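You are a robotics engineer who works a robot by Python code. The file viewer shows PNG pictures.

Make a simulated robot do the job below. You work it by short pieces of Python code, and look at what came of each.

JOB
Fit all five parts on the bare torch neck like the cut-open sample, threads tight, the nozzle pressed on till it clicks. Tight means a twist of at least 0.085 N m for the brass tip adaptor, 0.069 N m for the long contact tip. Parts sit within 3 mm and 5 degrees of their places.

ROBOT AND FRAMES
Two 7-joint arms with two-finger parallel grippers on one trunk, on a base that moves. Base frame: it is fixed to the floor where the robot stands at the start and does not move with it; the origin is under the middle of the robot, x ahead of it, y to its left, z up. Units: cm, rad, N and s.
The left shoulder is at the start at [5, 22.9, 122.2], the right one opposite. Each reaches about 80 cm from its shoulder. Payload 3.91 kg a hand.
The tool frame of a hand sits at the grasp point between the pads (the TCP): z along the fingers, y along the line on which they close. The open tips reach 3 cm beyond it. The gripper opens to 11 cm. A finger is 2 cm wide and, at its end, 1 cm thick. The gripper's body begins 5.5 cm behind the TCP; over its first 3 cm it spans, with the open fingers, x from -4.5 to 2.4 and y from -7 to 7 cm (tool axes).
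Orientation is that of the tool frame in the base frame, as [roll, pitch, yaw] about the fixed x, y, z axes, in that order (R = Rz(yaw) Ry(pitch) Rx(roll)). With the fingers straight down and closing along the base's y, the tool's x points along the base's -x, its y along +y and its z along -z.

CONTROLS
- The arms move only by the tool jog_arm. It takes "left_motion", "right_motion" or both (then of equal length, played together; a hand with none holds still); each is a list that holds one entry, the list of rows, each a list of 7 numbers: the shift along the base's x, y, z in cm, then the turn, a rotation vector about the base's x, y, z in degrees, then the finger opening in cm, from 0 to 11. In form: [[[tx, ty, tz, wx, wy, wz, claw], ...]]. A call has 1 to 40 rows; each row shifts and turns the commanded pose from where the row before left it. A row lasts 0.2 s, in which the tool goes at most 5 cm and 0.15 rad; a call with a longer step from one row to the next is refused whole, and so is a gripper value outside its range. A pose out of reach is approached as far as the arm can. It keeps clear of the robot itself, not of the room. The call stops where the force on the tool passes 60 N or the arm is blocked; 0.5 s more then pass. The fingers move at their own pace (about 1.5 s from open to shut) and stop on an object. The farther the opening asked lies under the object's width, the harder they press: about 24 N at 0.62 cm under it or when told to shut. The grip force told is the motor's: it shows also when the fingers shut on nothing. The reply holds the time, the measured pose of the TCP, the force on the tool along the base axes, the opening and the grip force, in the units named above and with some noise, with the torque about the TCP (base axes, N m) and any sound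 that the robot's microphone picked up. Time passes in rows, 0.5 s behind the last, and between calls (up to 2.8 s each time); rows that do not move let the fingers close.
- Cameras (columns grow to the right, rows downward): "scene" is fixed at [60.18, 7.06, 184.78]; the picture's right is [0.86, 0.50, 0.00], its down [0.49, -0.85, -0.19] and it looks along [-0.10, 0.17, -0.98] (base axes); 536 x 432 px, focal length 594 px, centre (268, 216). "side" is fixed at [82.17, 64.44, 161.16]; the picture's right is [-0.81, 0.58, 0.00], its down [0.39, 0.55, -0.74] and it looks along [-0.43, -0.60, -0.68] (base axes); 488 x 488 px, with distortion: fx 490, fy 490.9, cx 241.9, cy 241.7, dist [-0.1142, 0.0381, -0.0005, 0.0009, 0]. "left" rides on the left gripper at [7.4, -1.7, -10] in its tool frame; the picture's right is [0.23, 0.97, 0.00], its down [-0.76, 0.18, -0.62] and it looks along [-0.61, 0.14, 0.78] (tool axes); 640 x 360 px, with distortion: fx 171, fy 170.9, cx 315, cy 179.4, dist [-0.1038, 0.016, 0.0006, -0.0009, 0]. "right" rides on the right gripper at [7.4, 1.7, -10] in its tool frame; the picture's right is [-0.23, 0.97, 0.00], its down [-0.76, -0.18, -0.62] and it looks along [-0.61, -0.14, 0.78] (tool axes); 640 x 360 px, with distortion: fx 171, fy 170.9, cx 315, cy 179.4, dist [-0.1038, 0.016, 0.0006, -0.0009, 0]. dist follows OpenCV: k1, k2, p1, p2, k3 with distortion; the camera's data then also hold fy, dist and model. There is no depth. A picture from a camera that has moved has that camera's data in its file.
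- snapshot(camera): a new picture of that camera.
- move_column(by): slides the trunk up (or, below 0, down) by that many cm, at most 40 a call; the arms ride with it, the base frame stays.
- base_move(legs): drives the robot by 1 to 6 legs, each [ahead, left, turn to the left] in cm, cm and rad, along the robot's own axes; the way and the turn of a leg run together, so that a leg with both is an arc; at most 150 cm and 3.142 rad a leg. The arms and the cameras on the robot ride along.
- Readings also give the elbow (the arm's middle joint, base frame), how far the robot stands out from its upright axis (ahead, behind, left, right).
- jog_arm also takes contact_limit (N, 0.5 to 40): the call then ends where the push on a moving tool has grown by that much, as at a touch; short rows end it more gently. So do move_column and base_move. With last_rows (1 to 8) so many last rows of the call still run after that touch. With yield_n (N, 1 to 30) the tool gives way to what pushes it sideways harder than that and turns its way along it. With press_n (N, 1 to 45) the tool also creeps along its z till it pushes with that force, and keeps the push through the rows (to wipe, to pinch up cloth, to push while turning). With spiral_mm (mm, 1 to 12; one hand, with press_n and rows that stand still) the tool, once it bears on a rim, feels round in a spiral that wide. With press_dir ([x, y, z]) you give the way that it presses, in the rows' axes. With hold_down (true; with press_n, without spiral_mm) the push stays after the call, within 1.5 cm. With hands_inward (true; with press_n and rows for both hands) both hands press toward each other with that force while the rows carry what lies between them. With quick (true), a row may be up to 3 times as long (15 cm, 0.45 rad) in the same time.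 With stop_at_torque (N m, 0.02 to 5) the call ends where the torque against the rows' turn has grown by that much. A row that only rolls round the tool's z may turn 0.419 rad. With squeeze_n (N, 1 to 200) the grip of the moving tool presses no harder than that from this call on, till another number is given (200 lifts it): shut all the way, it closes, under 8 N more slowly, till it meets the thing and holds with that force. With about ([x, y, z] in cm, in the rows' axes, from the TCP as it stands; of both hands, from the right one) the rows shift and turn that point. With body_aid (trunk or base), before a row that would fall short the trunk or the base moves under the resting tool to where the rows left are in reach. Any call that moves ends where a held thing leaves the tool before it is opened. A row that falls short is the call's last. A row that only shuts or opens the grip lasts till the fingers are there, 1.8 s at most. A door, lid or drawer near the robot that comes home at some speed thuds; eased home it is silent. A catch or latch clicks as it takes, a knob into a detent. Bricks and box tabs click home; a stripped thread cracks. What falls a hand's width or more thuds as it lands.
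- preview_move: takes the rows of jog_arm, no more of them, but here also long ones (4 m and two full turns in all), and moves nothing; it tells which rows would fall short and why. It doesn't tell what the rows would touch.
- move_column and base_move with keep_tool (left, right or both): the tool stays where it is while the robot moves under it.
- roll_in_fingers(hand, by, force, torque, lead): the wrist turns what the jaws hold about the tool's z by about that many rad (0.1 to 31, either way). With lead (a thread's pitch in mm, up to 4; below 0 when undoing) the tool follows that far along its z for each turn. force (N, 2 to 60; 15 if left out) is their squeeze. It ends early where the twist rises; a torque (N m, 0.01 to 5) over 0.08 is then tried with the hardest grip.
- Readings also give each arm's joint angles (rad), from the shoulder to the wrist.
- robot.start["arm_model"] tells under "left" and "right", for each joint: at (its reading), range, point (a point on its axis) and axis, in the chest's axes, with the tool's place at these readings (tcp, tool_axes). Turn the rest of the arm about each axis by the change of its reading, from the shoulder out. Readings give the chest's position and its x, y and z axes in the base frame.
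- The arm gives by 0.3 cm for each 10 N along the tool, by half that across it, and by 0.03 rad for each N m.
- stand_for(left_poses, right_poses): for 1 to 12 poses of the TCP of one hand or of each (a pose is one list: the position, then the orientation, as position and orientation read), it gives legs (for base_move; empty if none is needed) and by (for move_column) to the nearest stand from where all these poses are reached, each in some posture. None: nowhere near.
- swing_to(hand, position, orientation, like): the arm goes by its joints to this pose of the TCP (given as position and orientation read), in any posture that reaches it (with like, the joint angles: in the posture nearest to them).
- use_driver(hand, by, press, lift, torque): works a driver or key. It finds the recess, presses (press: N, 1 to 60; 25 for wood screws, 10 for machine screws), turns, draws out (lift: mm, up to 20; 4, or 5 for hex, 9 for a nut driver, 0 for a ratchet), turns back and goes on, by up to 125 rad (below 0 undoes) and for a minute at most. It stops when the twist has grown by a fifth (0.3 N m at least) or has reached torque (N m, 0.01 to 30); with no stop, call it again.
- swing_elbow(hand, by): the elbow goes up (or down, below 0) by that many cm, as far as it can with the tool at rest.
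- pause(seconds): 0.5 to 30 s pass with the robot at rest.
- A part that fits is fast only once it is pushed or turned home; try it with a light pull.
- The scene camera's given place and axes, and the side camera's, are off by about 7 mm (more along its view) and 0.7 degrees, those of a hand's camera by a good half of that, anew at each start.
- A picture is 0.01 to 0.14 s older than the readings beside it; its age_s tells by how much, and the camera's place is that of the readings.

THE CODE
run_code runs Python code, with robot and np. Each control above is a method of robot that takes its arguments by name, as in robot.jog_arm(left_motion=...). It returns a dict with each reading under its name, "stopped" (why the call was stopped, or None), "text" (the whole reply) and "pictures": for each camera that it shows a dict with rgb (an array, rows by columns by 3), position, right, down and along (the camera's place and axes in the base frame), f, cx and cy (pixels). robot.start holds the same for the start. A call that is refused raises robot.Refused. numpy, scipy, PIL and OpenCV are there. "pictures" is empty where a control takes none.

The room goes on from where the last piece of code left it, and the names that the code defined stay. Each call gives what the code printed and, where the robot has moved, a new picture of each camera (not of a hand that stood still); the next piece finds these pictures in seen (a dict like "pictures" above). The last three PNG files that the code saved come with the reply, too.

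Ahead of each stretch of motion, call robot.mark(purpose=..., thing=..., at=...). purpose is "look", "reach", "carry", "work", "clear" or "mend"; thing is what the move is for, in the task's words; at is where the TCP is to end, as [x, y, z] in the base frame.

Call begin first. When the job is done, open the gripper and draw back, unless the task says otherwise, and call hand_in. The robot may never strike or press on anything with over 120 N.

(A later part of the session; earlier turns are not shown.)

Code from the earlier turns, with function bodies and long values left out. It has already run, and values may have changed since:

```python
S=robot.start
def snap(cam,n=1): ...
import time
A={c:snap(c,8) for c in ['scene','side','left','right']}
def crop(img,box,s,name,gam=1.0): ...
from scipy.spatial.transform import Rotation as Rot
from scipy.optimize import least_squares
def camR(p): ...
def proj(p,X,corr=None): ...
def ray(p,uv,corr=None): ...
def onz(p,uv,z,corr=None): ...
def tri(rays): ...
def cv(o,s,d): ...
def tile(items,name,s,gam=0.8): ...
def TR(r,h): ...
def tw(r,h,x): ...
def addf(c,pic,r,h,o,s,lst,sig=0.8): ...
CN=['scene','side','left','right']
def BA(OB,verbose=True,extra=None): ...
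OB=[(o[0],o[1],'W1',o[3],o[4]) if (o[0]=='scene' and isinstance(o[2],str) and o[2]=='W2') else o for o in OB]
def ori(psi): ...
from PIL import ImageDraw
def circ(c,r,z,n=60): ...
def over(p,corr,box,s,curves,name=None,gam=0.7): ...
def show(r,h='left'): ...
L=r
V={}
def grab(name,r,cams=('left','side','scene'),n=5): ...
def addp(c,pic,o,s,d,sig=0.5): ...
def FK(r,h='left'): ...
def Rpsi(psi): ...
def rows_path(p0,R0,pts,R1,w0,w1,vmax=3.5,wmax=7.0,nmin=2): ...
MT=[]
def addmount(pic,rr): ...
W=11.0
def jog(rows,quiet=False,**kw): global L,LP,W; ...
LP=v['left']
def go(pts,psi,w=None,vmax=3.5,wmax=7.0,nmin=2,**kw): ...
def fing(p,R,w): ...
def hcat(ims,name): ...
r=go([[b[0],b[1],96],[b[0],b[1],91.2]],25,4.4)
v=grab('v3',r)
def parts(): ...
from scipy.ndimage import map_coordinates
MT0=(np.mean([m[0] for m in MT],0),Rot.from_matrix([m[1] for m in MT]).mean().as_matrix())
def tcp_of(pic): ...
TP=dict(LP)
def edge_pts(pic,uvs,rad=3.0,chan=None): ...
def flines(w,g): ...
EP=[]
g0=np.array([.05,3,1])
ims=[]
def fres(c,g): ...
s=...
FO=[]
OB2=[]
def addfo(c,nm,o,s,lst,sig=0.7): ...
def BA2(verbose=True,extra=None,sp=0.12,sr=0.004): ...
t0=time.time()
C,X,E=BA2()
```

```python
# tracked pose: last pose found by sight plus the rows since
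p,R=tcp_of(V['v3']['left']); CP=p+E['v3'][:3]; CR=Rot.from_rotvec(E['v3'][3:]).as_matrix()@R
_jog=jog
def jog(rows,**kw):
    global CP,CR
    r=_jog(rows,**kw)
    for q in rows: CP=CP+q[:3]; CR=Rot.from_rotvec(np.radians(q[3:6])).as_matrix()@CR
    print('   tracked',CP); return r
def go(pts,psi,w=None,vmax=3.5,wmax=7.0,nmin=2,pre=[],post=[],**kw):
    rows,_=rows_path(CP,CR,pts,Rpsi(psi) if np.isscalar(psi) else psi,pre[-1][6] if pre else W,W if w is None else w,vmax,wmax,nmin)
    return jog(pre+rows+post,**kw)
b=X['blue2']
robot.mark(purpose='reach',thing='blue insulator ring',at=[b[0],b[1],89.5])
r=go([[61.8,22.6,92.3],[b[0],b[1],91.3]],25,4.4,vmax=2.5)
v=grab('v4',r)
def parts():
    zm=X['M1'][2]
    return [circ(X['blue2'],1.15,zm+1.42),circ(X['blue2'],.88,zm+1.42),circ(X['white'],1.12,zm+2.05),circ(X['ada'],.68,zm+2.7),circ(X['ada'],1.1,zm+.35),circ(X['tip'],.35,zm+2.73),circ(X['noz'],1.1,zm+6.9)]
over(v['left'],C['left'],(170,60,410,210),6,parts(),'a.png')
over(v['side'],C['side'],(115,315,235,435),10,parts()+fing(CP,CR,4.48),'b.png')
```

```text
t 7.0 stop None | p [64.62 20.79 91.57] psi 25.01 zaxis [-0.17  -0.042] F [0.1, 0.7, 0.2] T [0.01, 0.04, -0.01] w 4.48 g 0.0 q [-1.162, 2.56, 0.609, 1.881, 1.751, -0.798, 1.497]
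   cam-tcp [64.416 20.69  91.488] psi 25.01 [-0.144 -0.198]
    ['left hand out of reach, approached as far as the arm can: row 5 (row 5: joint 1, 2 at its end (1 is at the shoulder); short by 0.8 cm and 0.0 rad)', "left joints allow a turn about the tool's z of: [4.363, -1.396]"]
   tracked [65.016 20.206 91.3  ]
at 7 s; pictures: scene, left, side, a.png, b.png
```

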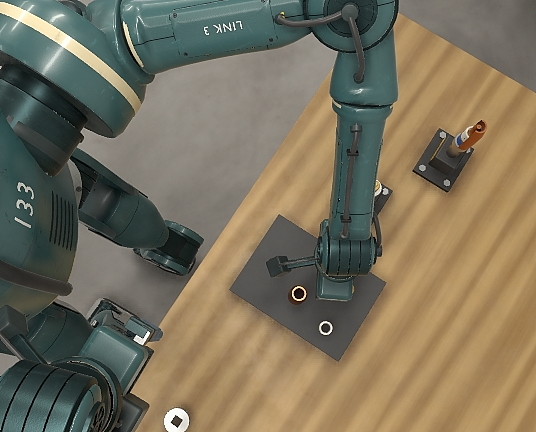

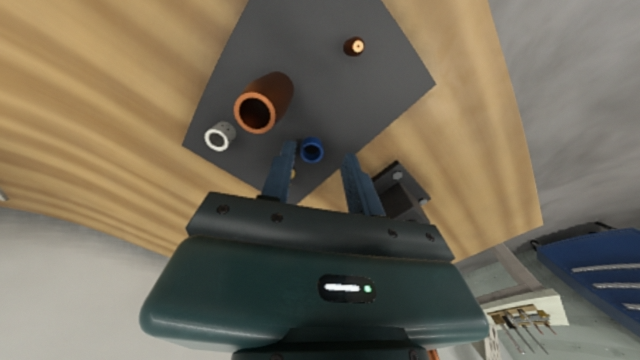

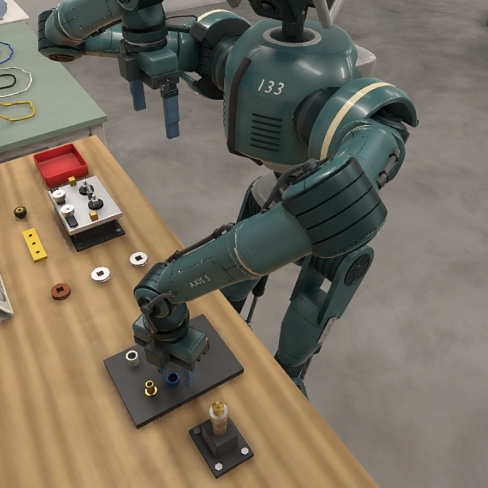

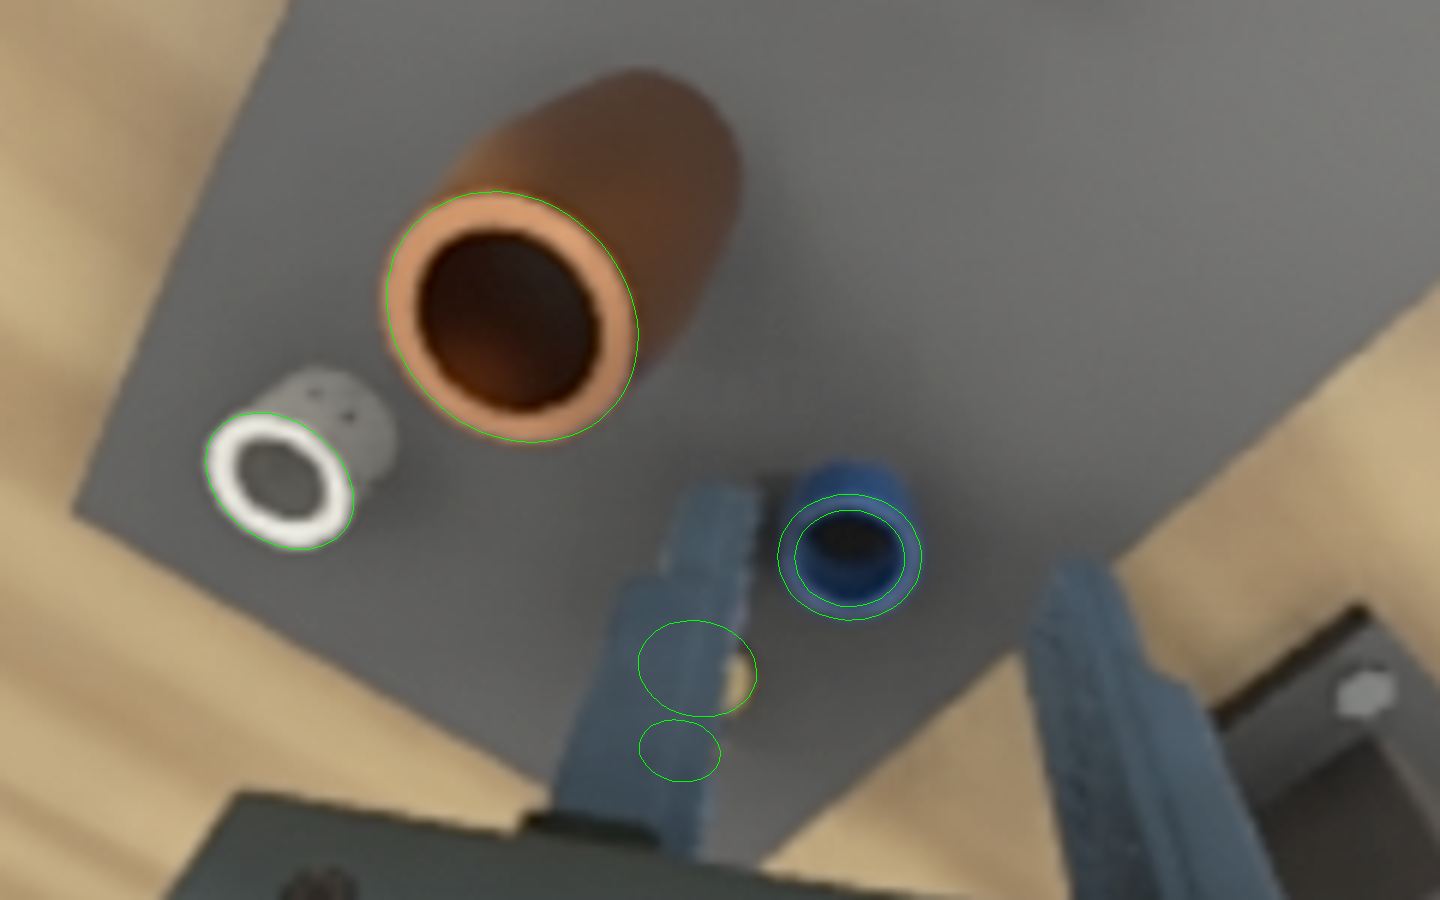

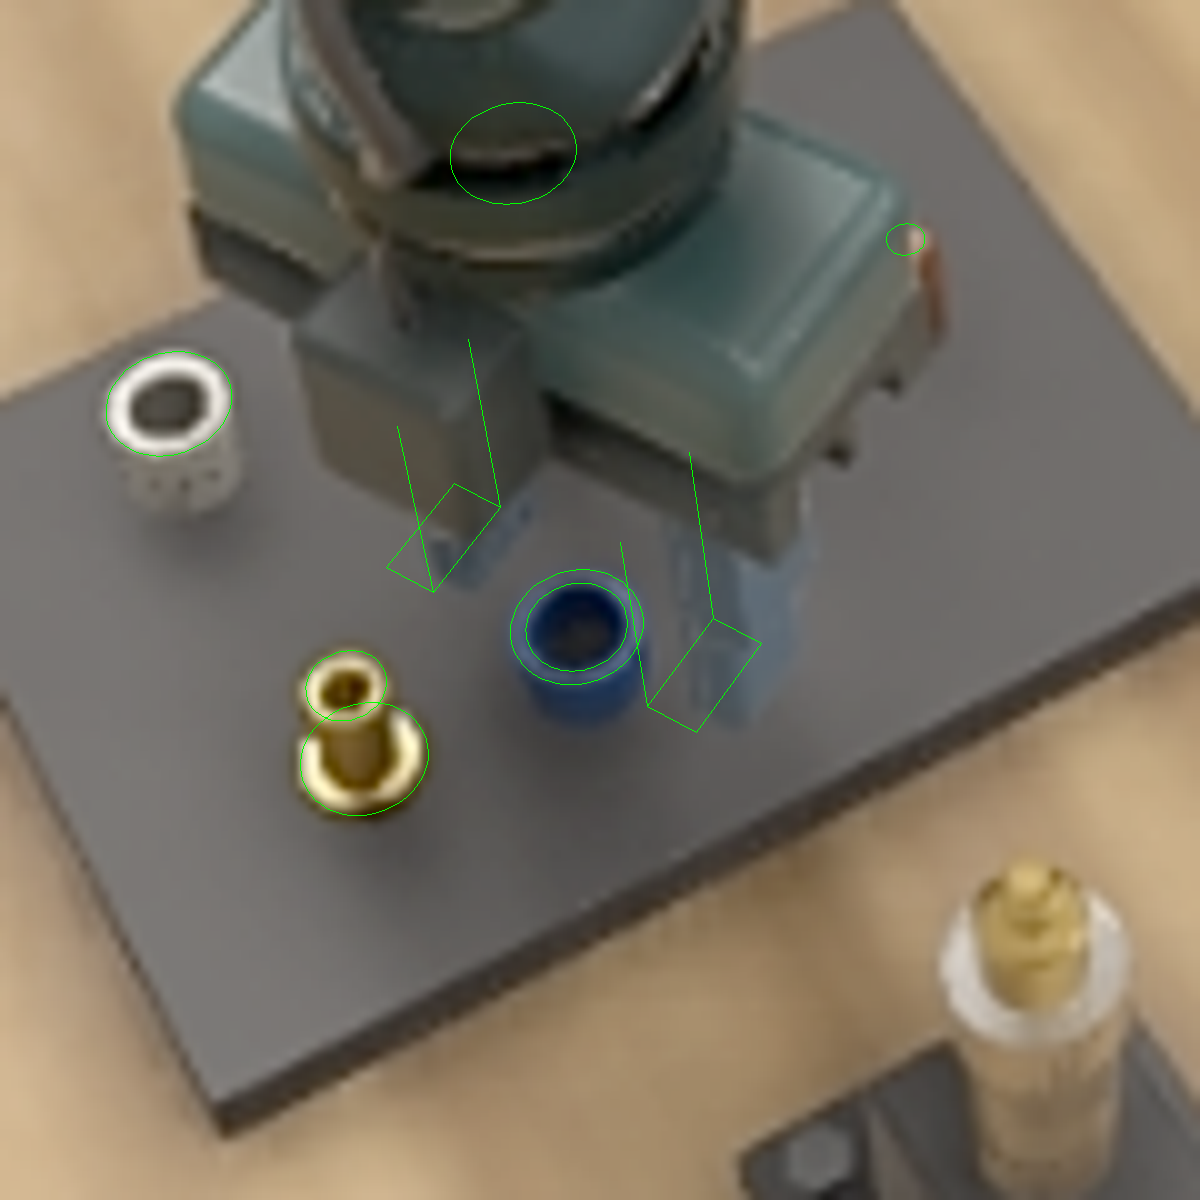

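```python
m=S['arm_model']['left']; AX=np.array(m['axis']); AX/=np.linalg.norm(AX,axis=1)[:,None]; PT=np.array(m['point']); RG=np.array(m['range'])
def fkq(q):
    q=q-np.array(m['at']); R=np.eye(3); t=np.zeros(3); Rs=Rot.from_rotvec(AX*q[:,None]).as_matrix()
    for i in range(7):
        if i==3: el=R@PT[3]+t
        t=t+R@(PT[i]-Rs[i]@PT[i]); R=R@Rs[i]
    return R@m['tcp']+t,R@np.array(m['tool_axes']).T,el
def ik(p,R,q0,marg=0.0):
    def f(q):
        a,B,_=fkq(q); return np.r_[(a-p)*10,Rot.from_matrix(B@R.T).as_rotvec()*300,(q-q0)*.3,5*np.maximum(0,RG[:,0]+marg-q),5*np.maximum(0,q-RG[:,1]+marg)]
    return least_squares(f,q0).x
qn=np.array(L['left_joint angles'])
T=dict(blue=[65,20.2,89.5],ada=[69.1,19.7,90],white=[68.9,12.4,89.7],tip=[56.4,17.4,89.6],noz=[62.4,14.6,92],neck=[64.2,33.85,99],top=[64.2,33.85,110])
for dz,dy in[(0,0),(-10,0),(-15,0),(-12,-8)]:
    print(dz,dy)
    for k,t in T.items():
        ch=np.array(L['chest position'])+[0,dy,dz]
        q=ik(np.array(t)-ch,Rpsi(25),np.array(V['v2']['r']['left_joint angles']),0.3); print('  ',k,q,'margin %.2f'%np.min(np.minimum(q-RG[:,0],RG[:,1]-q)),fkq(q)[2]+ch)
print(robot.preview_move(left_motion=[[[.5,-.5,-2,0,0,0,4.4]]])['text'])
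```

```text
0 0
   blue [-1.235  2.593  0.629  1.829  1.718 -0.778  1.515] margin -0.08 [ 53.193  38.01  129.664]
   ada [-1.271  2.646  0.672  1.659  1.848 -0.823  1.367] margin -0.12 [ 54.189  36.494 129.005]
   white [-1.343  2.793  0.786  1.611  1.817 -0.874  1.521] margin -0.23 [ 56.275  32.127 127.571]
   tip [-1.221  2.584  0.631  2.141  1.42  -0.788  1.937] margin -0.07 [ 52.95   38.266 129.98 ]
   noz [-1.225  2.66   0.748  1.934  1.668 -0.861  1.722] margin -0.09 [ 54.045  36.013 130.395]
   neck [-0.812  2.232  0.402  1.893  1.888 -0.97   1.054] margin 0.33 [ 42.638  46.836 134.454]
   top [-0.558  2.202  0.465  1.878  2.036 -1.256  0.985] margin 0.36 [ 38.692  47.358 137.437]
-10 0
   blue [-1.032  2.479  0.745  1.924  1.852 -1.01   1.44 ] margin 0.09 [ 49.555  40.853 123.971]
   ada [-1.083  2.547  0.784  1.748  1.931 -1.046  1.33 ] margin 0.02 [ 51.152  39.048 123.422]
   white [-1.163  2.705  0.902  1.702  1.919 -1.069  1.485] margin -0.14 [ 53.987  34.557 122.53 ]
   tip [-0.992  2.447  0.772  2.247  1.697 -1.001  1.773] margin 0.12 [ 48.563  41.639 124.58 ]
   noz [-1.042  2.554  0.892  2.003  1.853 -1.081  1.63 ] margin 0.01 [ 50.759  38.749 124.627]
   neck [-0.577  2.202  0.456  1.885  2.022 -1.23   0.991] margin 0.36 [ 38.966  47.373 127.201]
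   top [-0.425  2.241  0.567  1.751  2.17  -1.504  0.925] margin 0.33 [ 36.928  46.493 129.86 ]
-15 0
   blue [-0.961  2.429  0.833  1.931  1.916 -1.149  1.41 ] margin 0.14 [ 47.887  42.014 120.148]
   ada [-1.014  2.507  0.864  1.752  1.974 -1.176  1.312] margin 0.06 [ 49.748  40.022 119.815]
   white [-1.092  2.67   0.974  1.708  1.973 -1.183  1.464] margin -0.10 [ 52.8    35.474 119.326]
   tip [-0.915  2.379  0.886  2.254  1.827 -1.143  1.71 ] margin 0.19 [ 46.499  43.148 120.569]
   noz [-0.978  2.51   0.988  1.996  1.938 -1.211  1.594] margin 0.06 [ 49.297  39.804 120.873]
   neck [-0.494  2.209  0.503  1.84   2.091 -1.357  0.962] margin 0.36 [ 37.781  47.172 123.376]
   top [-0.409  2.266  0.658  1.648  2.21  -1.641  0.904] margin 0.30 [ 36.834  45.875 125.711]
-12 -8
   blue [-0.881  2.297  0.601  1.919  1.888 -1.06   1.207] margin 0.27 [ 44.683  37.283 122.631]
   ada [-0.959  2.383  0.663  1.745  1.967 -1.083  1.122] margin 0.18 [ 47.13   35.285 122.372]
   white [-1.047  2.515  0.796  1.763  1.944 -1.086  1.313] margin 0.05 [ 50.268  31.881 122.034]
   tip [-0.703  2.266  0.471  2.268  1.783 -0.986  1.468] margin 0.25 [ 41.756  38.074 124.796]
   noz [-0.897  2.332  0.762  2.042  1.872 -1.136  1.416] margin 0.23 [ 45.508  36.34  123.096]
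   neck [-0.465  2.066  0.375  1.741  1.988 -1.371  0.769] margin 0.50 [ 35.658  41.788 123.162]
   top [-0.359  2.147  0.498  1.585  2.108 -1.63   0.712] margin 0.38 [ 34.969  40.334 126.198]
left hand would fall short: row 1 (row 1: joint 1, 2 at its end (1 is at the shoulder); short by 2.0 cm and 0.0 rad; another posture of the arm reaches the last pose; with body_aid the robot looks for a place from which the rows are in reach)
at 7 s; pictures: scene, side
```

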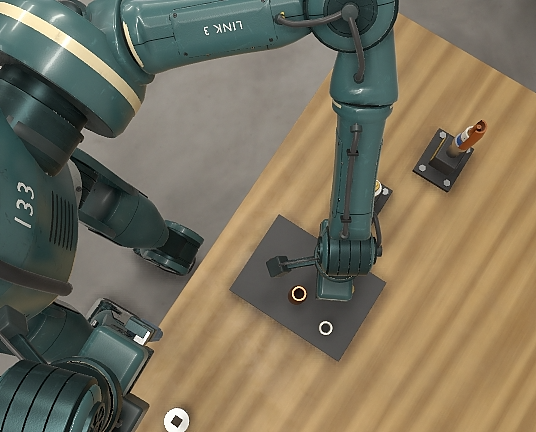

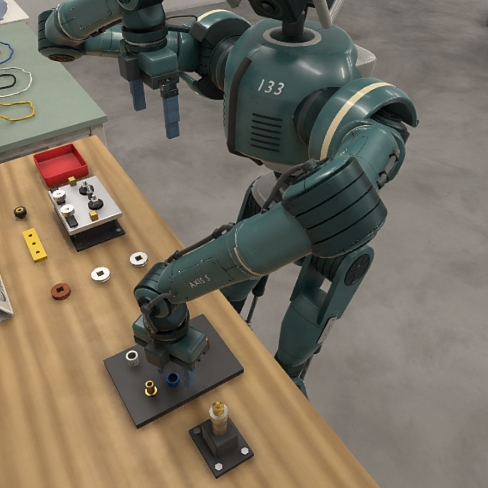

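```python
for dx,dy,dz,th in[(0,-15,0,0),(0,-20,0,0),(0,-10,0,-.2),(-2,-8,0,-.35),(-3,-4,0,-.45)]:
    print(dx,dy,dz,th); Rz=Rot.from_rotvec([0,0,th]).as_matrix()
    for k,t in T.items():
        ch=np.array(L['chest position'])+[dx,dy,dz]
        q=ik(Rz.T@(np.array(t)-ch),Rz.T@Rpsi(25),np.array(V['v2']['r']['left_joint angles']),0.3); print('  ',k,q,'margin %.2f'%np.min(np.minimum(q-RG[:,0],RG[:,1]-q)),Rz@fkq(q)[2]+ch)
for c,pic,uv in [('scene',V['v1']['scene'],(203,240))]: print('toe',onz(pic,uv,2,C[c]))
print('edge',onz(A['scene'],(90,431),85.2,C['scene']),onz(A['scene'],(379,2),85.2,C['scene']),onz(A['side'],(98,136),85.2,C['side']),onz(A['side'],(106,118),85.2,C['side']))
```

```text
0 -15 0 0
   blue [-1.068  2.363  0.315  1.751  1.906 -0.679  1.014] margin 0.08 [ 47.742  29.189 131.43 ]
   ada [-1.143  2.426  0.401  1.589  2.031 -0.742  0.907] margin 0.01 [ 49.626  27.598 130.514]
   white [-1.203  2.519  0.53   1.658  1.909 -0.764  1.164] margin -0.05 [ 51.778  25.114 129.906]
   tip [-0.939  2.29   0.189  2.105  1.526 -0.63   1.419] margin 0.21 [ 44.972  30.934 132.9  ]
   noz [-1.015  2.364  0.405  1.946  1.742 -0.754  1.295] margin 0.14 [ 47.313  29.047 132.634]
   neck [-0.725  1.972  0.303  1.594  1.889 -1.122  0.59 ] margin 0.43 [ 36.93   36.161 130.462]
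   top [-0.454  1.981  0.321  1.58   1.941 -1.411  0.572] margin 0.58 [ 34.482  36.037 133.048]
0 -20 0 0
   blue [-1.029  2.319  0.214  1.672  2.03  -0.662  0.798] margin 0.12 [ 46.444  25.297 131.611]
   ada [-1.119  2.381  0.314  1.512  2.14  -0.734  0.713] margin 0.03 [ 48.519  23.781 130.547]
   white [-1.162  2.452  0.438  1.62   1.983 -0.74   0.997] margin -0.01 [ 50.276  21.917 130.312]
   tip [-0.855  2.138  0.11   2.036  1.58  -0.686  1.186] margin 0.30 [ 41.112  28.889 131.805]
   noz [-0.94   2.302  0.275  1.895  1.82  -0.724  1.102] margin 0.21 [ 45.276  25.579 133.148]
   neck [-0.76   1.931  0.326  1.439  1.916 -1.162  0.424] margin 0.39 [ 36.424  31.639 129.31 ]
   top [-0.482  1.95   0.325  1.424  1.932 -1.444  0.417] margin 0.56 [ 34.386  31.411 132.086]
0 -10 0 -0.2
   blue [-0.876  2.266  0.058  1.964  1.748 -0.575  1.285] margin 0.28 [ 52.545  31.366 133.488]
   ada [-0.956  2.292  0.176  1.817  1.895 -0.645  1.151] margin 0.20 [ 53.846  30.414 132.598]
   white [-1.078  2.387  0.374  1.858  1.78  -0.691  1.418] margin 0.07 [ 56.459  27.486 131.548]
   tip [-0.823  1.938  0.127  2.285  1.251 -0.865  1.65 ] margin 0.23 [ 46.77   37.755 128.527]
   noz [-0.856  2.266  0.197  2.133  1.591 -0.696  1.569] margin 0.30 [ 52.416  31.211 133.99 ]
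   neck [-0.161  2.11  -0.478  1.853  2.033 -0.86   0.653] margin 0.46 [ 41.037  37.112 136.897]
   top [ 0.116  2.207 -0.465  1.839  2.151 -1.157  0.588] margin 0.36 [ 36.351  36.413 140.053]
-2 -8 0 -0.35
   blue [-0.686  1.996 -0.056  2.008  1.578 -0.732  1.363] margin 0.47 [ 51.353  35.041 130.809]
   ada [-0.835  2.014  0.145  1.864  1.695 -0.793  1.253] margin 0.32 [ 52.9    34.049 129.878]
   white [-0.967  2.3    0.205  1.902  1.781 -0.638  1.459] margin 0.19 [ 57.739  26.911 132.557]
   tip [-0.554  1.982 -0.248  2.323  1.218 -0.731  1.766] margin 0.19 [ 49.917  35.914 131.388]
   noz [-0.716  2.035  0.088  2.174  1.491 -0.822  1.615] margin 0.34 [ 52.202  34.039 131.549]
   neck [-0.018  2.203 -0.777  1.9    2.156 -0.74   0.59 ] margin 0.36 [ 43.152  35.425 139.418]
   top [ 0.335  2.269 -0.738  1.885  2.156 -1.138  0.593] margin 0.30 [ 36.576  36.531 140.579]
-3 -4 0 -0.45
   blue [-0.621  2.033 -0.171  2.062  1.556 -0.667  1.499] margin 0.45 [ 54.23   35.41  132.097]
   ada [-0.741  1.985  0.04   1.919  1.654 -0.782  1.37 ] margin 0.41 [ 54.853  35.599 130.176]
   white [-0.933  2.284  0.159  1.936  1.755 -0.621  1.569] margin 0.22 [ 59.584  27.634 132.895]
   tip [-0.535  1.958 -0.272  2.367  1.157 -0.759  1.918] margin 0.15 [ 52.779  37.231 130.909]
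   noz [-0.678  2.007  0.05   2.211  1.451 -0.836  1.739] margin 0.30 [ 54.619  35.389 131.282]
   neck [ 0.033  2.266 -0.892  1.992  2.172 -0.663  0.656] margin 0.30 [ 44.935  36.464 140.941]
   top [ 0.534  2.274 -0.857  1.977  2.072 -1.193  0.727] margin 0.29 [ 36.641  40.272 139.178]
toe [31.168 21.527  2.   ]
edge [ 44.561 -19.747  85.2  ] [49.758 68.167 85.2  ] [ 41.322 -68.687  85.2  ] [ 34.567 -78.078  85.2  ]
at 7 s; pictures: none, as the robot has not moved
```

```python
robot.mark(purpose='reach',thing='blue insulator ring',at=[b[0],b[1],89.5])
r=robot.base_move(legs=[[-1.5,-9.3,-0.35]],keep_tool='left'); print(r['text']); L=r
v=grab('v5',r); LP=v['left']; addmount(LP,r); print(tcp_of(LP)[0]); show(r)
over(v['left'],C['left'],(170,20,450,210),5,parts(),'a.png')
over(v['side'],C['side'],(115,315,235,435),10,parts()+fing(*tcp_of(LP),4.48),'b.png')
```

```text
t: 10.4
left_position: [64.52, 20.83, 91.59]
left_orientation: [3.141, -0.001, -2.703]
left_contact_force: [-0.5, -0.6, 0.0]
left_ft_torque: [0.0, -0.01, -0.05]
left_gripper_width: 4.48
left_gripper_force: 0.0
left_joint angles: [-0.424, 1.808, -0.141, 2.002, 1.539, -0.962, 1.267]
left_elbow: [45.82, 37.7, 127.89]
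right_position: [44.07, -22.86, 123.97]
right_orientation: [-3.14, -0.001, 2.788]
right_contact_force: [-0.2, -0.2, 0.1]
right_ft_torque: [-0.03, 0.03, 0.01]
right_gripper_width: 11.01
right_gripper_force: 0.0
right_joint angles: [1.798, 0.318, -1.049, 1.995, -1.091, 1.991, -1.3]
right_elbow: [40.05, -49.41, 130.32]
trunk travel left (down, up): [-44.2, 6.1]
robot x, y, heading: [18.38, -8.68, -0.355]
stands out: [40.5, 29.5, 59.7, 37.4]
chest position: [18.87, -8.8, 122.17]
chest axes: [[0.9381, -0.3464, 0.0001], [0.3464, 0.9381, -0.0004], [0.0, 0.0004, 1.0]]
[64.39  20.773 91.48 ]
t 10.4 stop None | p [64.52 20.83 91.59] psi 25.13 zaxis [-0.066  0.006] F [-0.5, -0.6, 0.0] T [0.0, -0.01, -0.05] w 4.48 g 0.0 q [-0.424, 1.808, -0.141, 2.002, 1.539, -0.962, 1.267]
at 10 s; pictures: scene, right, side, a.png, b.png
```

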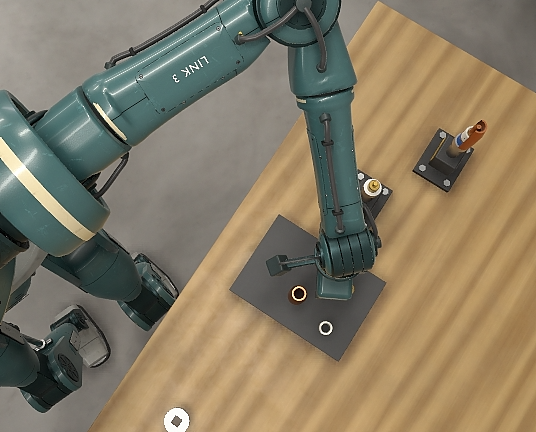

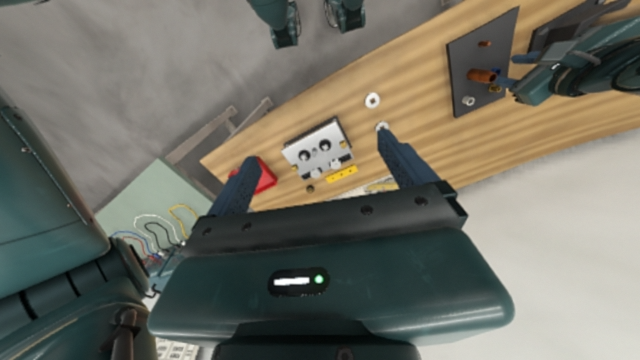

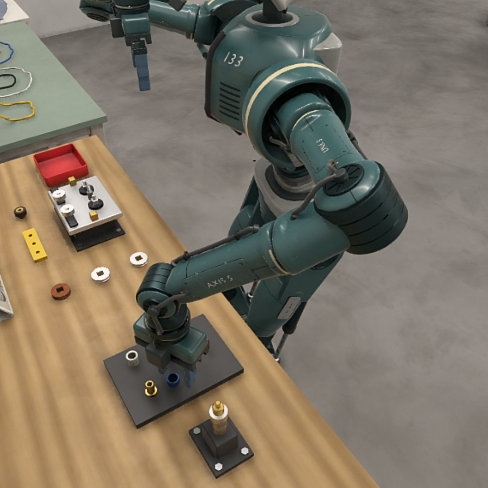

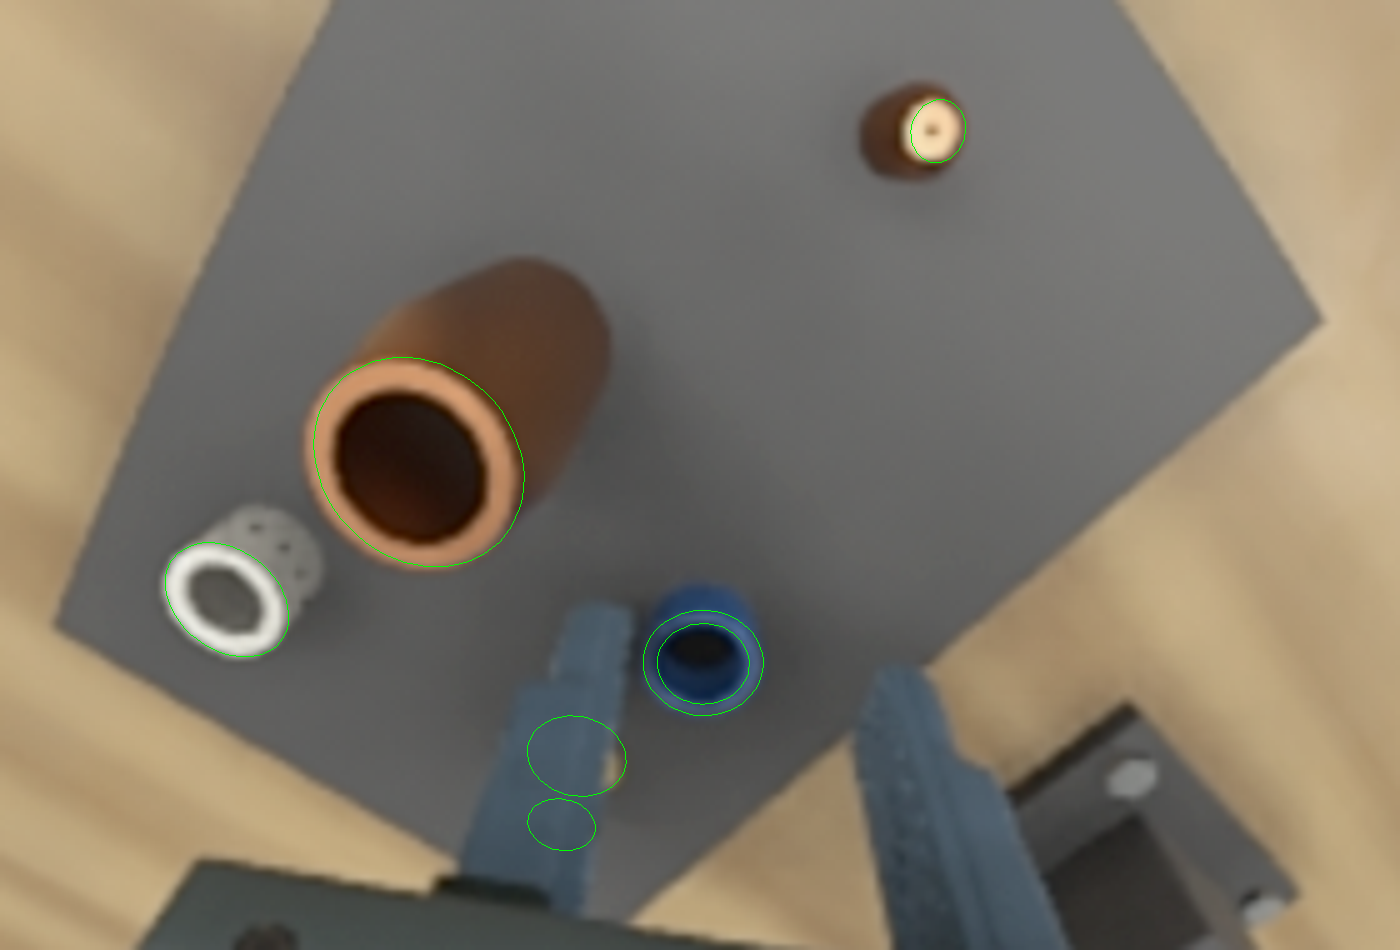

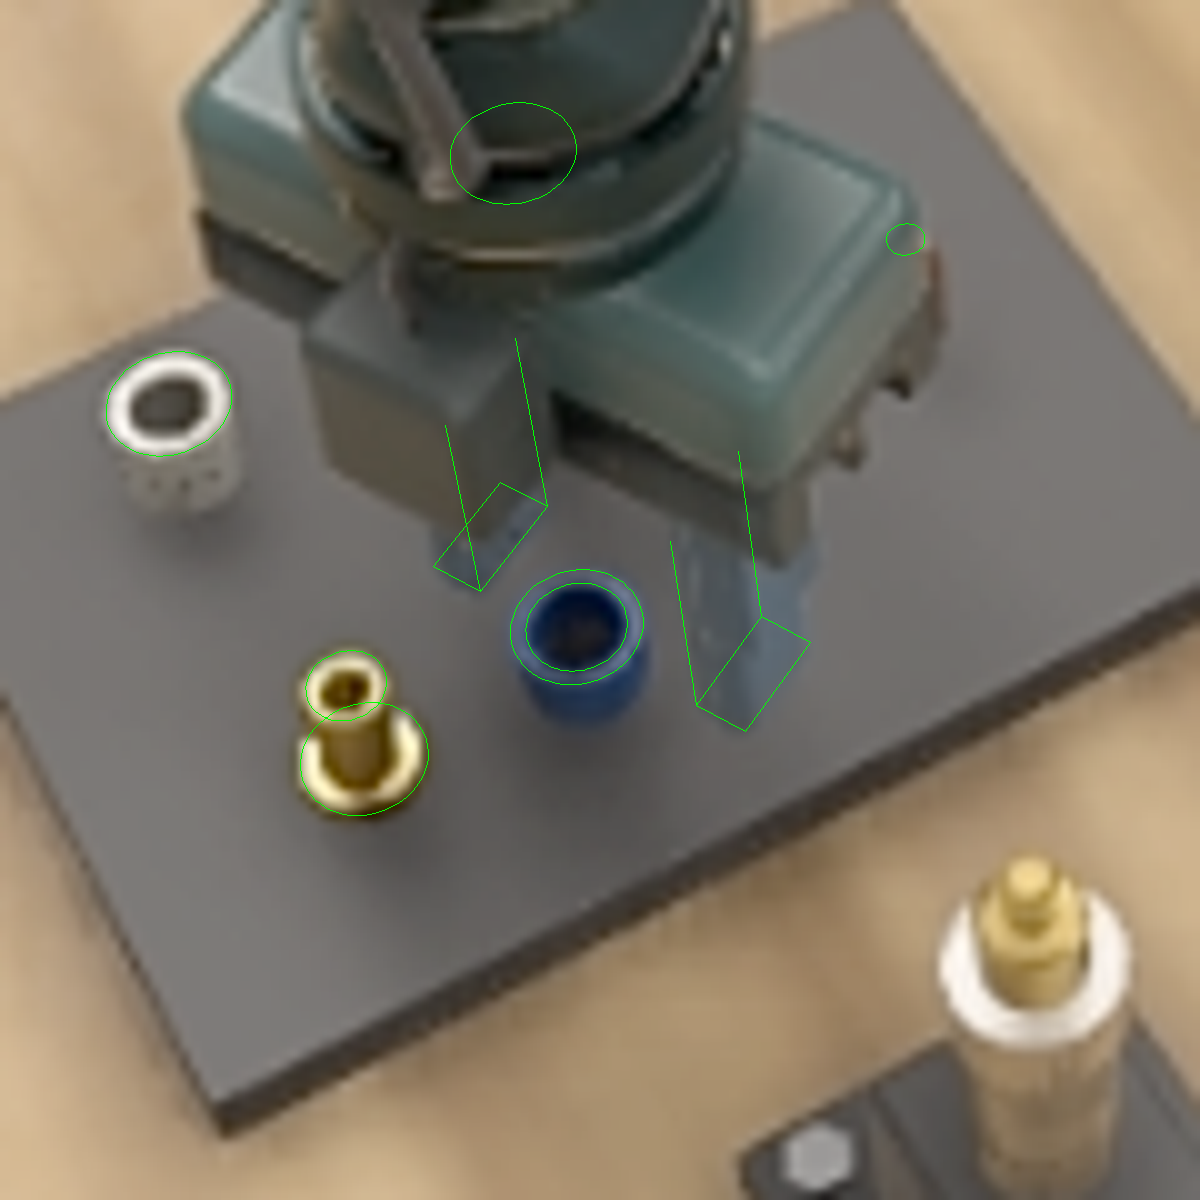

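```python
def fit_circ(pic,corr,c,rs,rad=2.0,thr=12,arcs=None,fix=False):
    # rs: list of (radius,dz); returns centre (nominal frame of pic), radii, points
    c=np.array(c,float); R_=np.array([a[0] for a in rs],float); R0=R_.copy()
    for it in range(3):
        pts=[]
        for i,a in enumerate(rs):
            uvs=proj(pic,circ(c,R_[i],c[2]+a[1],49),corr)
            for j,(uv,n,g) in enumerate(edge_pts(pic,uvs,rad if it==0 else 1.2)[:-1]):
                ang=j*7.5
                if g>thr and (len(a)<3 or (ang-a[2][0])%360<=a[2][1]-a[2][0]): pts.append((i,j,uv,n))
        def f(x):
            P_=[proj(pic,circ(x[:2],x[2+i],c[2]+a[1],49),corr) for i,a in enumerate(rs)]
            return np.r_[[(P_[i][j]-uv)@n for i,j,uv,n in pts],(x[2:]-R0)*(300 if fix else 3)]
        s=least_squares(f,np.r_[c[:2],R_],loss='soft_l1',f_scale=.3); c[:2]=s.x[:2]; R_=s.x[2:]
    return c,R_,len(pts),np.median(np.abs(s.fun))
for nm in['v2','v4','v5']:
    pic=V[nm]['left']
    for k,rs in [('blue2' if nm!='v2' else 'blue',[(1.17,0),(.86,0)]),('white',[(1.1,0),(.72,0)]),('noz',[(1.1,0),(.8,0)]),('tip',[(.35,0)])]:
        c,R_,n,e=fit_circ(pic,C['left'],X[k],rs); print(nm,k,c-X[k],R_,n,e)
        if nm!='v2': OB2.append(('left',pic,k,proj(pic,c,C['left'])[0],0.25))
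addp('left',V['v5']['left'],(170,20),5,dict(M1=(1326,321),M3=(52,626),B4=(1132,778),B1=(1262,908)),0.4)
addp('left',V['v4']['left'],(170,60),6,dict(M3=(70,512),B4=(1365,694)),0.4)
addfo('side','v5',(115,315),10,[((-1,-2.24,3),(477,596)),((-1,3.24,3),(748,735))],1.0)
for c_,ks in [('scene',[('blue2',[(1.17,0),(.86,0)]),('white',[(1.1,0),(.72,0)]),('noz',[(1.1,0),(.8,0)]),('tip',[(.35,0)])]),('side',[('blue2',[(1.17,0),(.86,0)]),('white',[(1.1,0),(.72,0)]),('noz',[(1.1,0),(.8,0)]),('ada',[(.68,0),(.4,0)])])]:
    for k,rs in ks:
        c,R_,n,e=fit_circ(V['v3'][c_],C[c_],X[k],rs,1.2); print(c_,k,c-X[k],R_,n,e)
C,X,E=BA2(sp=.08,sr=.003)
```

```text
v2 blue [ 0.025 -0.     0.   ] [1.165 0.823] 96 0.08928507439623859
v2 white [ 0.023 -0.014  0.   ] [1.103 0.662] 96 0.09912833876472141
v2 noz [ 0.061 -0.054  0.   ] [1.109 0.79 ] 96 0.10655842902839137
v2 tip [ 0.007 -0.027  0.   ] [0.343] 48 0.09996762883672305
v4 blue2 [-0.041 -0.013  0.   ] [1.135 0.833] 95 0.10463377877449773
v4 white [-0.03  -0.015  0.   ] [1.065 0.702] 96 0.19893755329508392
v4 noz [ 0.027 -0.027  0.   ] [1.09  0.827] 96 0.09919173384161689
v4 tip [ 0.012 -0.055  0.   ] [0.331] 48 0.095376850166355
v5 blue2 [ 0.023 -0.052  0.   ] [1.144 0.848] 96 0.10018548689811904
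v5 white [ 0.022 -0.039  0.   ] [1.067 0.704] 96 0.19892161731317615
v5 noz [ 0.079 -0.063  0.   ] [1.089 0.826] 96 0.08997817085003396
v5 tip [ 0.057 -0.076  0.   ] [0.332] 48 0.08914082778621904
scene blue2 [-0.005  0.002  0.   ] [1.148 0.858] 91 0.09212377977998626
scene white [ 0.001 -0.032  0.   ] [1.05  0.734] 96 0.09344719688897582
scene noz [ 0.011 -0.013  0.   ] [1.091 0.809] 96 0.00593341517760886
scene tip [ 0.008 -0.057  0.   ] [0.331] 48 0.003325574908469223
side blue2 [-0.004  0.035  0.   ] [1.17  0.809] 77 0.008361585364304437
side white [0.023 0.028 0.   ] [1.084 0.68 ] 96 0.08987481402839853
side noz [-0.006 -0.051  0.   ] [1.151 0.76 ] 75 0.09589806048983446
side ada [0.06  0.069 0.   ] [0.71  0.365] 96 0.07735228782890574
scene [ 0.132 -0.109  1.491] [ 0.394 -0.669 -0.471]
side [ 0.057  0.071 -0.437] [-0.316 -0.058  0.066]
left [-0.385 -0.094 -0.765] [-0.22  -0.035 -0.328]
right [-0.249  0.188 -0.372] [-0.04  -0.201  0.275]
B1 [62.102 37.5   86.269] [0.068 0.07  0.104]
B2 [66.912 37.238 86.271] [0.074 0.073 0.104]
B3 [66.52  30.253 86.272] [0.067 0.065 0.103]
B4 [61.711 30.532 86.27 ] [0.067 0.067 0.104]
M1 [53.369 24.996 86.201] [0.055 0.061 0.093]
M2 [74.122 23.804 86.197] [0.078 0.067 0.094]
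M3 [73.299  8.941 86.197] [0.077 0.068 0.093]
M4 [52.471 10.167 86.196] [0.059 0.066 0.094]
S1 [70.892 50.995 86.271] [0.104 0.106 0.105]
S3 [75.275 43.727 86.271] [0.102 0.099 0.105]
S4 [70.496 43.994 86.27 ] [0.097 0.095 0.105]
TC [49.596 68.776 84.423] [0.182 0.442 0.595]
W1 [ 55.624 -11.605  85.845] [0.124 0.157 0.267]
W2 [ 64.674 -12.001  85.988] [0.166 0.259 0.295]
ada [69.103 19.731 88.888] [0.068 0.062 0.119]
blue [58.122 21.779 87.612] [0.057 0.057 0.089]
blue2 [65.003 20.203 87.613] [0.056 0.052 0.088]
noz [62.468 14.605 93.104] [0.054 0.047 0.088]
stip [ 73.082  47.365 102.455] [0.117 0.148 0.246]
stud [64.232 33.851 97.997] [0.061 0.065 0.115]
tip [56.367 17.368 88.911] [0.047 0.048 0.096]
white [68.869 12.384 88.214] [0.07  0.055 0.103]
v0 dp [ 0.028 -0.065 -0.004] dr [-0.038  0.025 -0.015] read-cam [-0.01  -0.062  0.01 ]
v1 dp [-0.03   0.002  0.052] dr [-0.076  0.16  -0.016] read-cam [-0.024  0.062 -0.014]
v2 dp [ 0.005  0.033 -0.01 ] dr [ 0.069 -0.013  0.033] read-cam [0.079 0.139 0.04 ]
v3 dp [ 0.055 -0.127 -0.003] dr [-0.055 -0.022  0.022] read-cam [-0.048 -0.125 -0.036]
v4 dp [0.009 0.012 0.002] dr [ 0.021 -0.031 -0.073] read-cam [0.204 0.1   0.082]
v5 dp [-0.04   0.044 -0.011] dr [-0.014 -0.035 -0.054] read-cam [0.13  0.057 0.11 ]
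[0.014 2.968 0.955]
res left v0 M4 [-0.798 -0.737]
res right None [ 29.551  -9.886 121.009] [0.901 1.388]
res left v1 M1 [ 0.009 -1.074]
res left v1 stud [-0.781  0.06 ]
res right None stud [ 1.06  -0.292]
resF scene v0 [-1.  -5.5  3. ] [ 0.158 -1.283]
at 10 s; pictures: none, as the robot has not moved
```

```python
def true_pose(nm):
    p,R=tcp_of(V[nm]['left']); return p+E[nm][:3],Rot.from_rotvec(E[nm][3:]).as_matrix()@R
CP,CR=true_pose('v5'); b=X['blue2']
r=go([[b[0],b[1],90.9],[b[0],b[1],89.5]],25,4.0,vmax=1.2)
v=grab('v6',r,('left',))
RB=[(1.15,0),(.84,0)]
c,R_,n,e=fit_circ(v['left'],C['left'],b,RB,3); p,R=tcp_of(v['left']); print('ring - tcp',c-p,R_,n,e,'tool',R.T@(c-p))
d=(c-p)[:2]
if n>70 and np.linalg.norm(d)<0.35:
    r=jog([[d[0],d[1],0,0,0,0,3.0],[0,0,0,0,0,0,0]],squeeze_n=15)
    v=grab('v7',r)
    c,R_,n,e=fit_circ(v['left'],C['left'],b,RB,3); p,R=tcp_of(v['left']); print('ring - tcp',c-p,R_,n,e,'tool',R.T@(c-p))
over(v['left'],C['left'],(260,110,380,210),10,[circ(c,a,c[2]) for a in R_],'a.png')
```

```text
t 11.4 stop None | p [65.01 20.21 89.56] psi 25.13 zaxis [-0.115  0.11 ] F [0.2, -0.4, 0.4] T [0.05, 0.03, 0.0] w 4.05 g 0.0 q [-0.682, 1.817, 0.068, 1.958, 1.517, -0.922, 1.292]
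   cam-tcp [65.041 20.305 89.473] psi 25.05 [0.011 0.04 ]
    ["left joints allow a turn about the tool's z of: [4.189, -1.571]"]
   tracked [65.003 20.203 89.5  ]
ring - tcp [-0.048 -0.042 -1.861] [1.107 0.834] 91 0.14389848848500192 tool [ 0.062 -0.019  1.861]
t 12.6 stop None | p [65.06 20.13 89.58] psi 25.13 zaxis [-0.115  0.11 ] F [0.6, 0.7, -0.2] T [0.01, 0.02, -0.02] w 2.11 g 14.0 q [-0.686, 1.819, 0.072, 1.96, 1.517, -0.92, 1.297]
   cam-tcp [64.996 20.118 89.473] psi 25.10 [ 0.004 -0.085]
    ["left joints allow a turn about the tool's z of: [4.189, -1.571]"]
   tracked [64.955 20.161 89.5  ]
ring - tcp [ 0.004 -0.044 -1.86 ] [0.821 0.821] 94 0.12346411569965474 tool [ 0.014 -0.039  1.86 ]
at 13 s; pictures: scene, left, side, a.png
```

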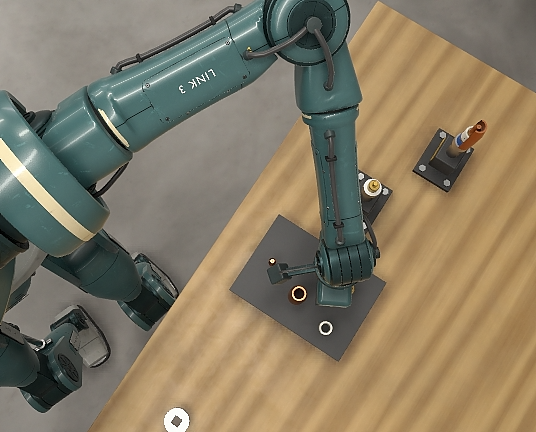

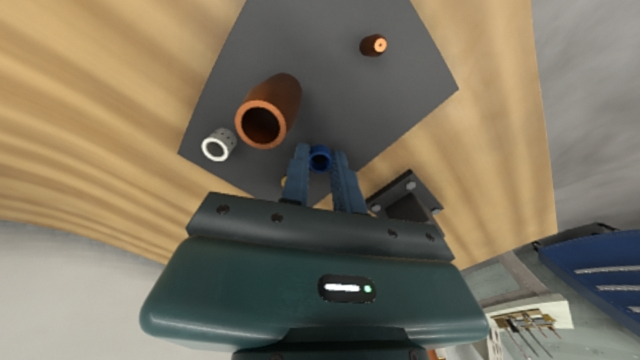

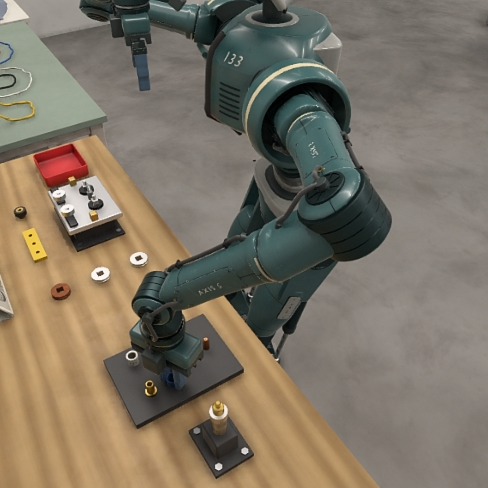

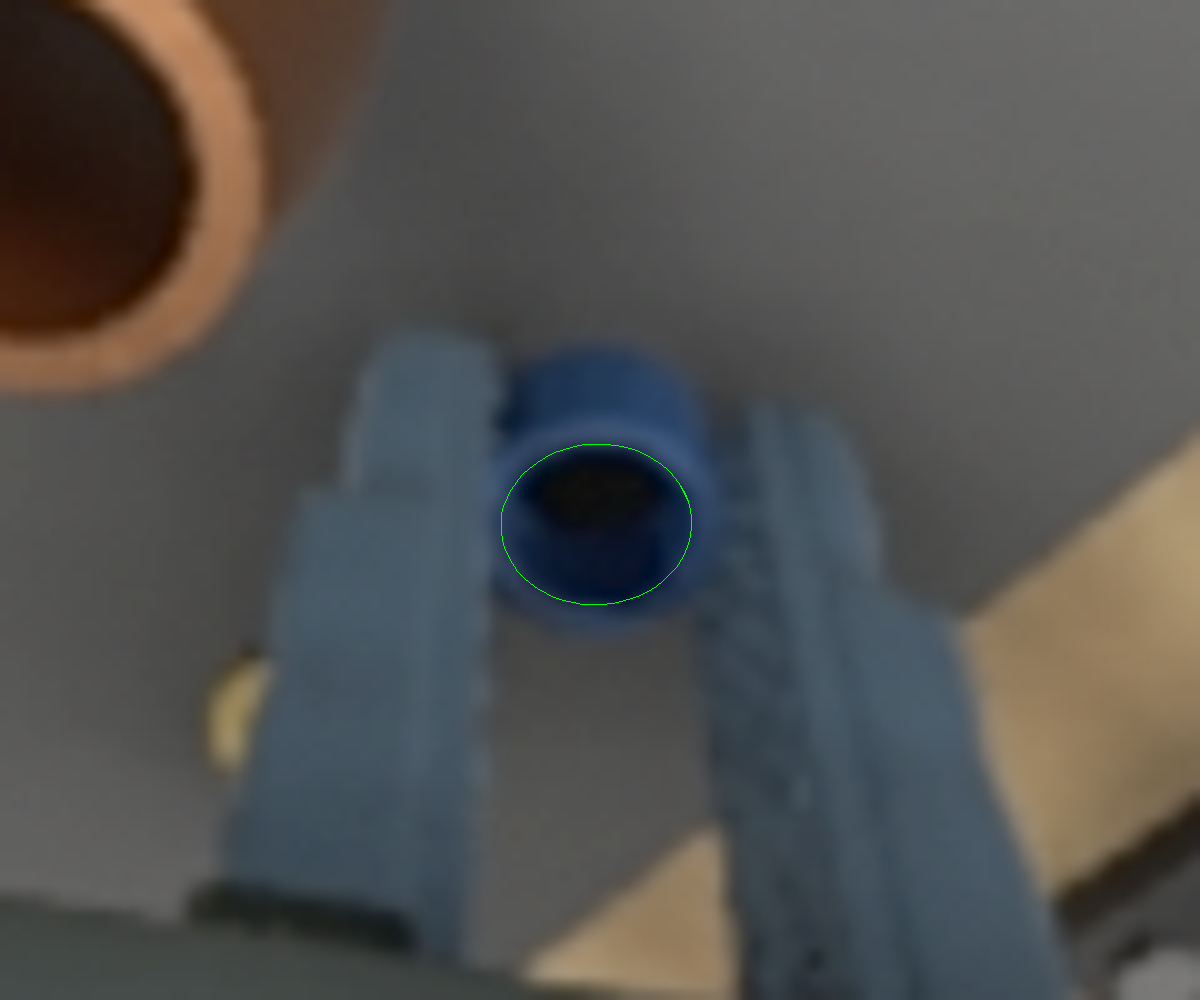

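```python
N=X['stud'].copy()
robot.mark(purpose='carry',thing='blue insulator ring',at=[N[0],N[1],98.9])
r=go([[CP[0],CP[1],96],[64.5,27,104.5],[N[0],N[1],104.2]],25,vmax=4.5)
v=grab('v8',r)
def neck(N): return [circ(N,.33,N[2]),circ(N,.8,N[2]-1),circ(N,1.38,N[2]-2.4)]
def tcirc(p,R,r_,z,o=(0,0)): return p+circ(o,r_,z)@R.T
p,R=tcp_of(v['left'])
over(v['left'],C['left'],(260,80,380,190),10,neck(N)+[tcirc(p,R,.83,1.86)],'a.png')
over(v['side'],C['side'],(185,360,255,440),14,neck(N)+[tcirc(p,R,1.15,1.86),tcirc(p,R,1.15,3.27)],'b.png')
```

```text
t 14.6 stop None | p [ 64.16  33.7  104.21] psi 25.13 zaxis [-0.115  0.11 ] F [-0.6, -0.3, -0.2] T [-0.01, 0.01, -0.05] w 2.11 g 13.7 q [0.328, 2.121, -0.801, 1.852, 2.014, -1.075, 0.651]
   cam-tcp [ 64.198  33.77  104.144] psi 25.04 [-0.067 -0.101]
    ["left joints allow a turn about the tool's z of: [3.665, -2.793]"]
   tracked [ 64.232  33.851 104.2  ]
at 15 s; pictures: scene, left, side, a.png, b.png
```

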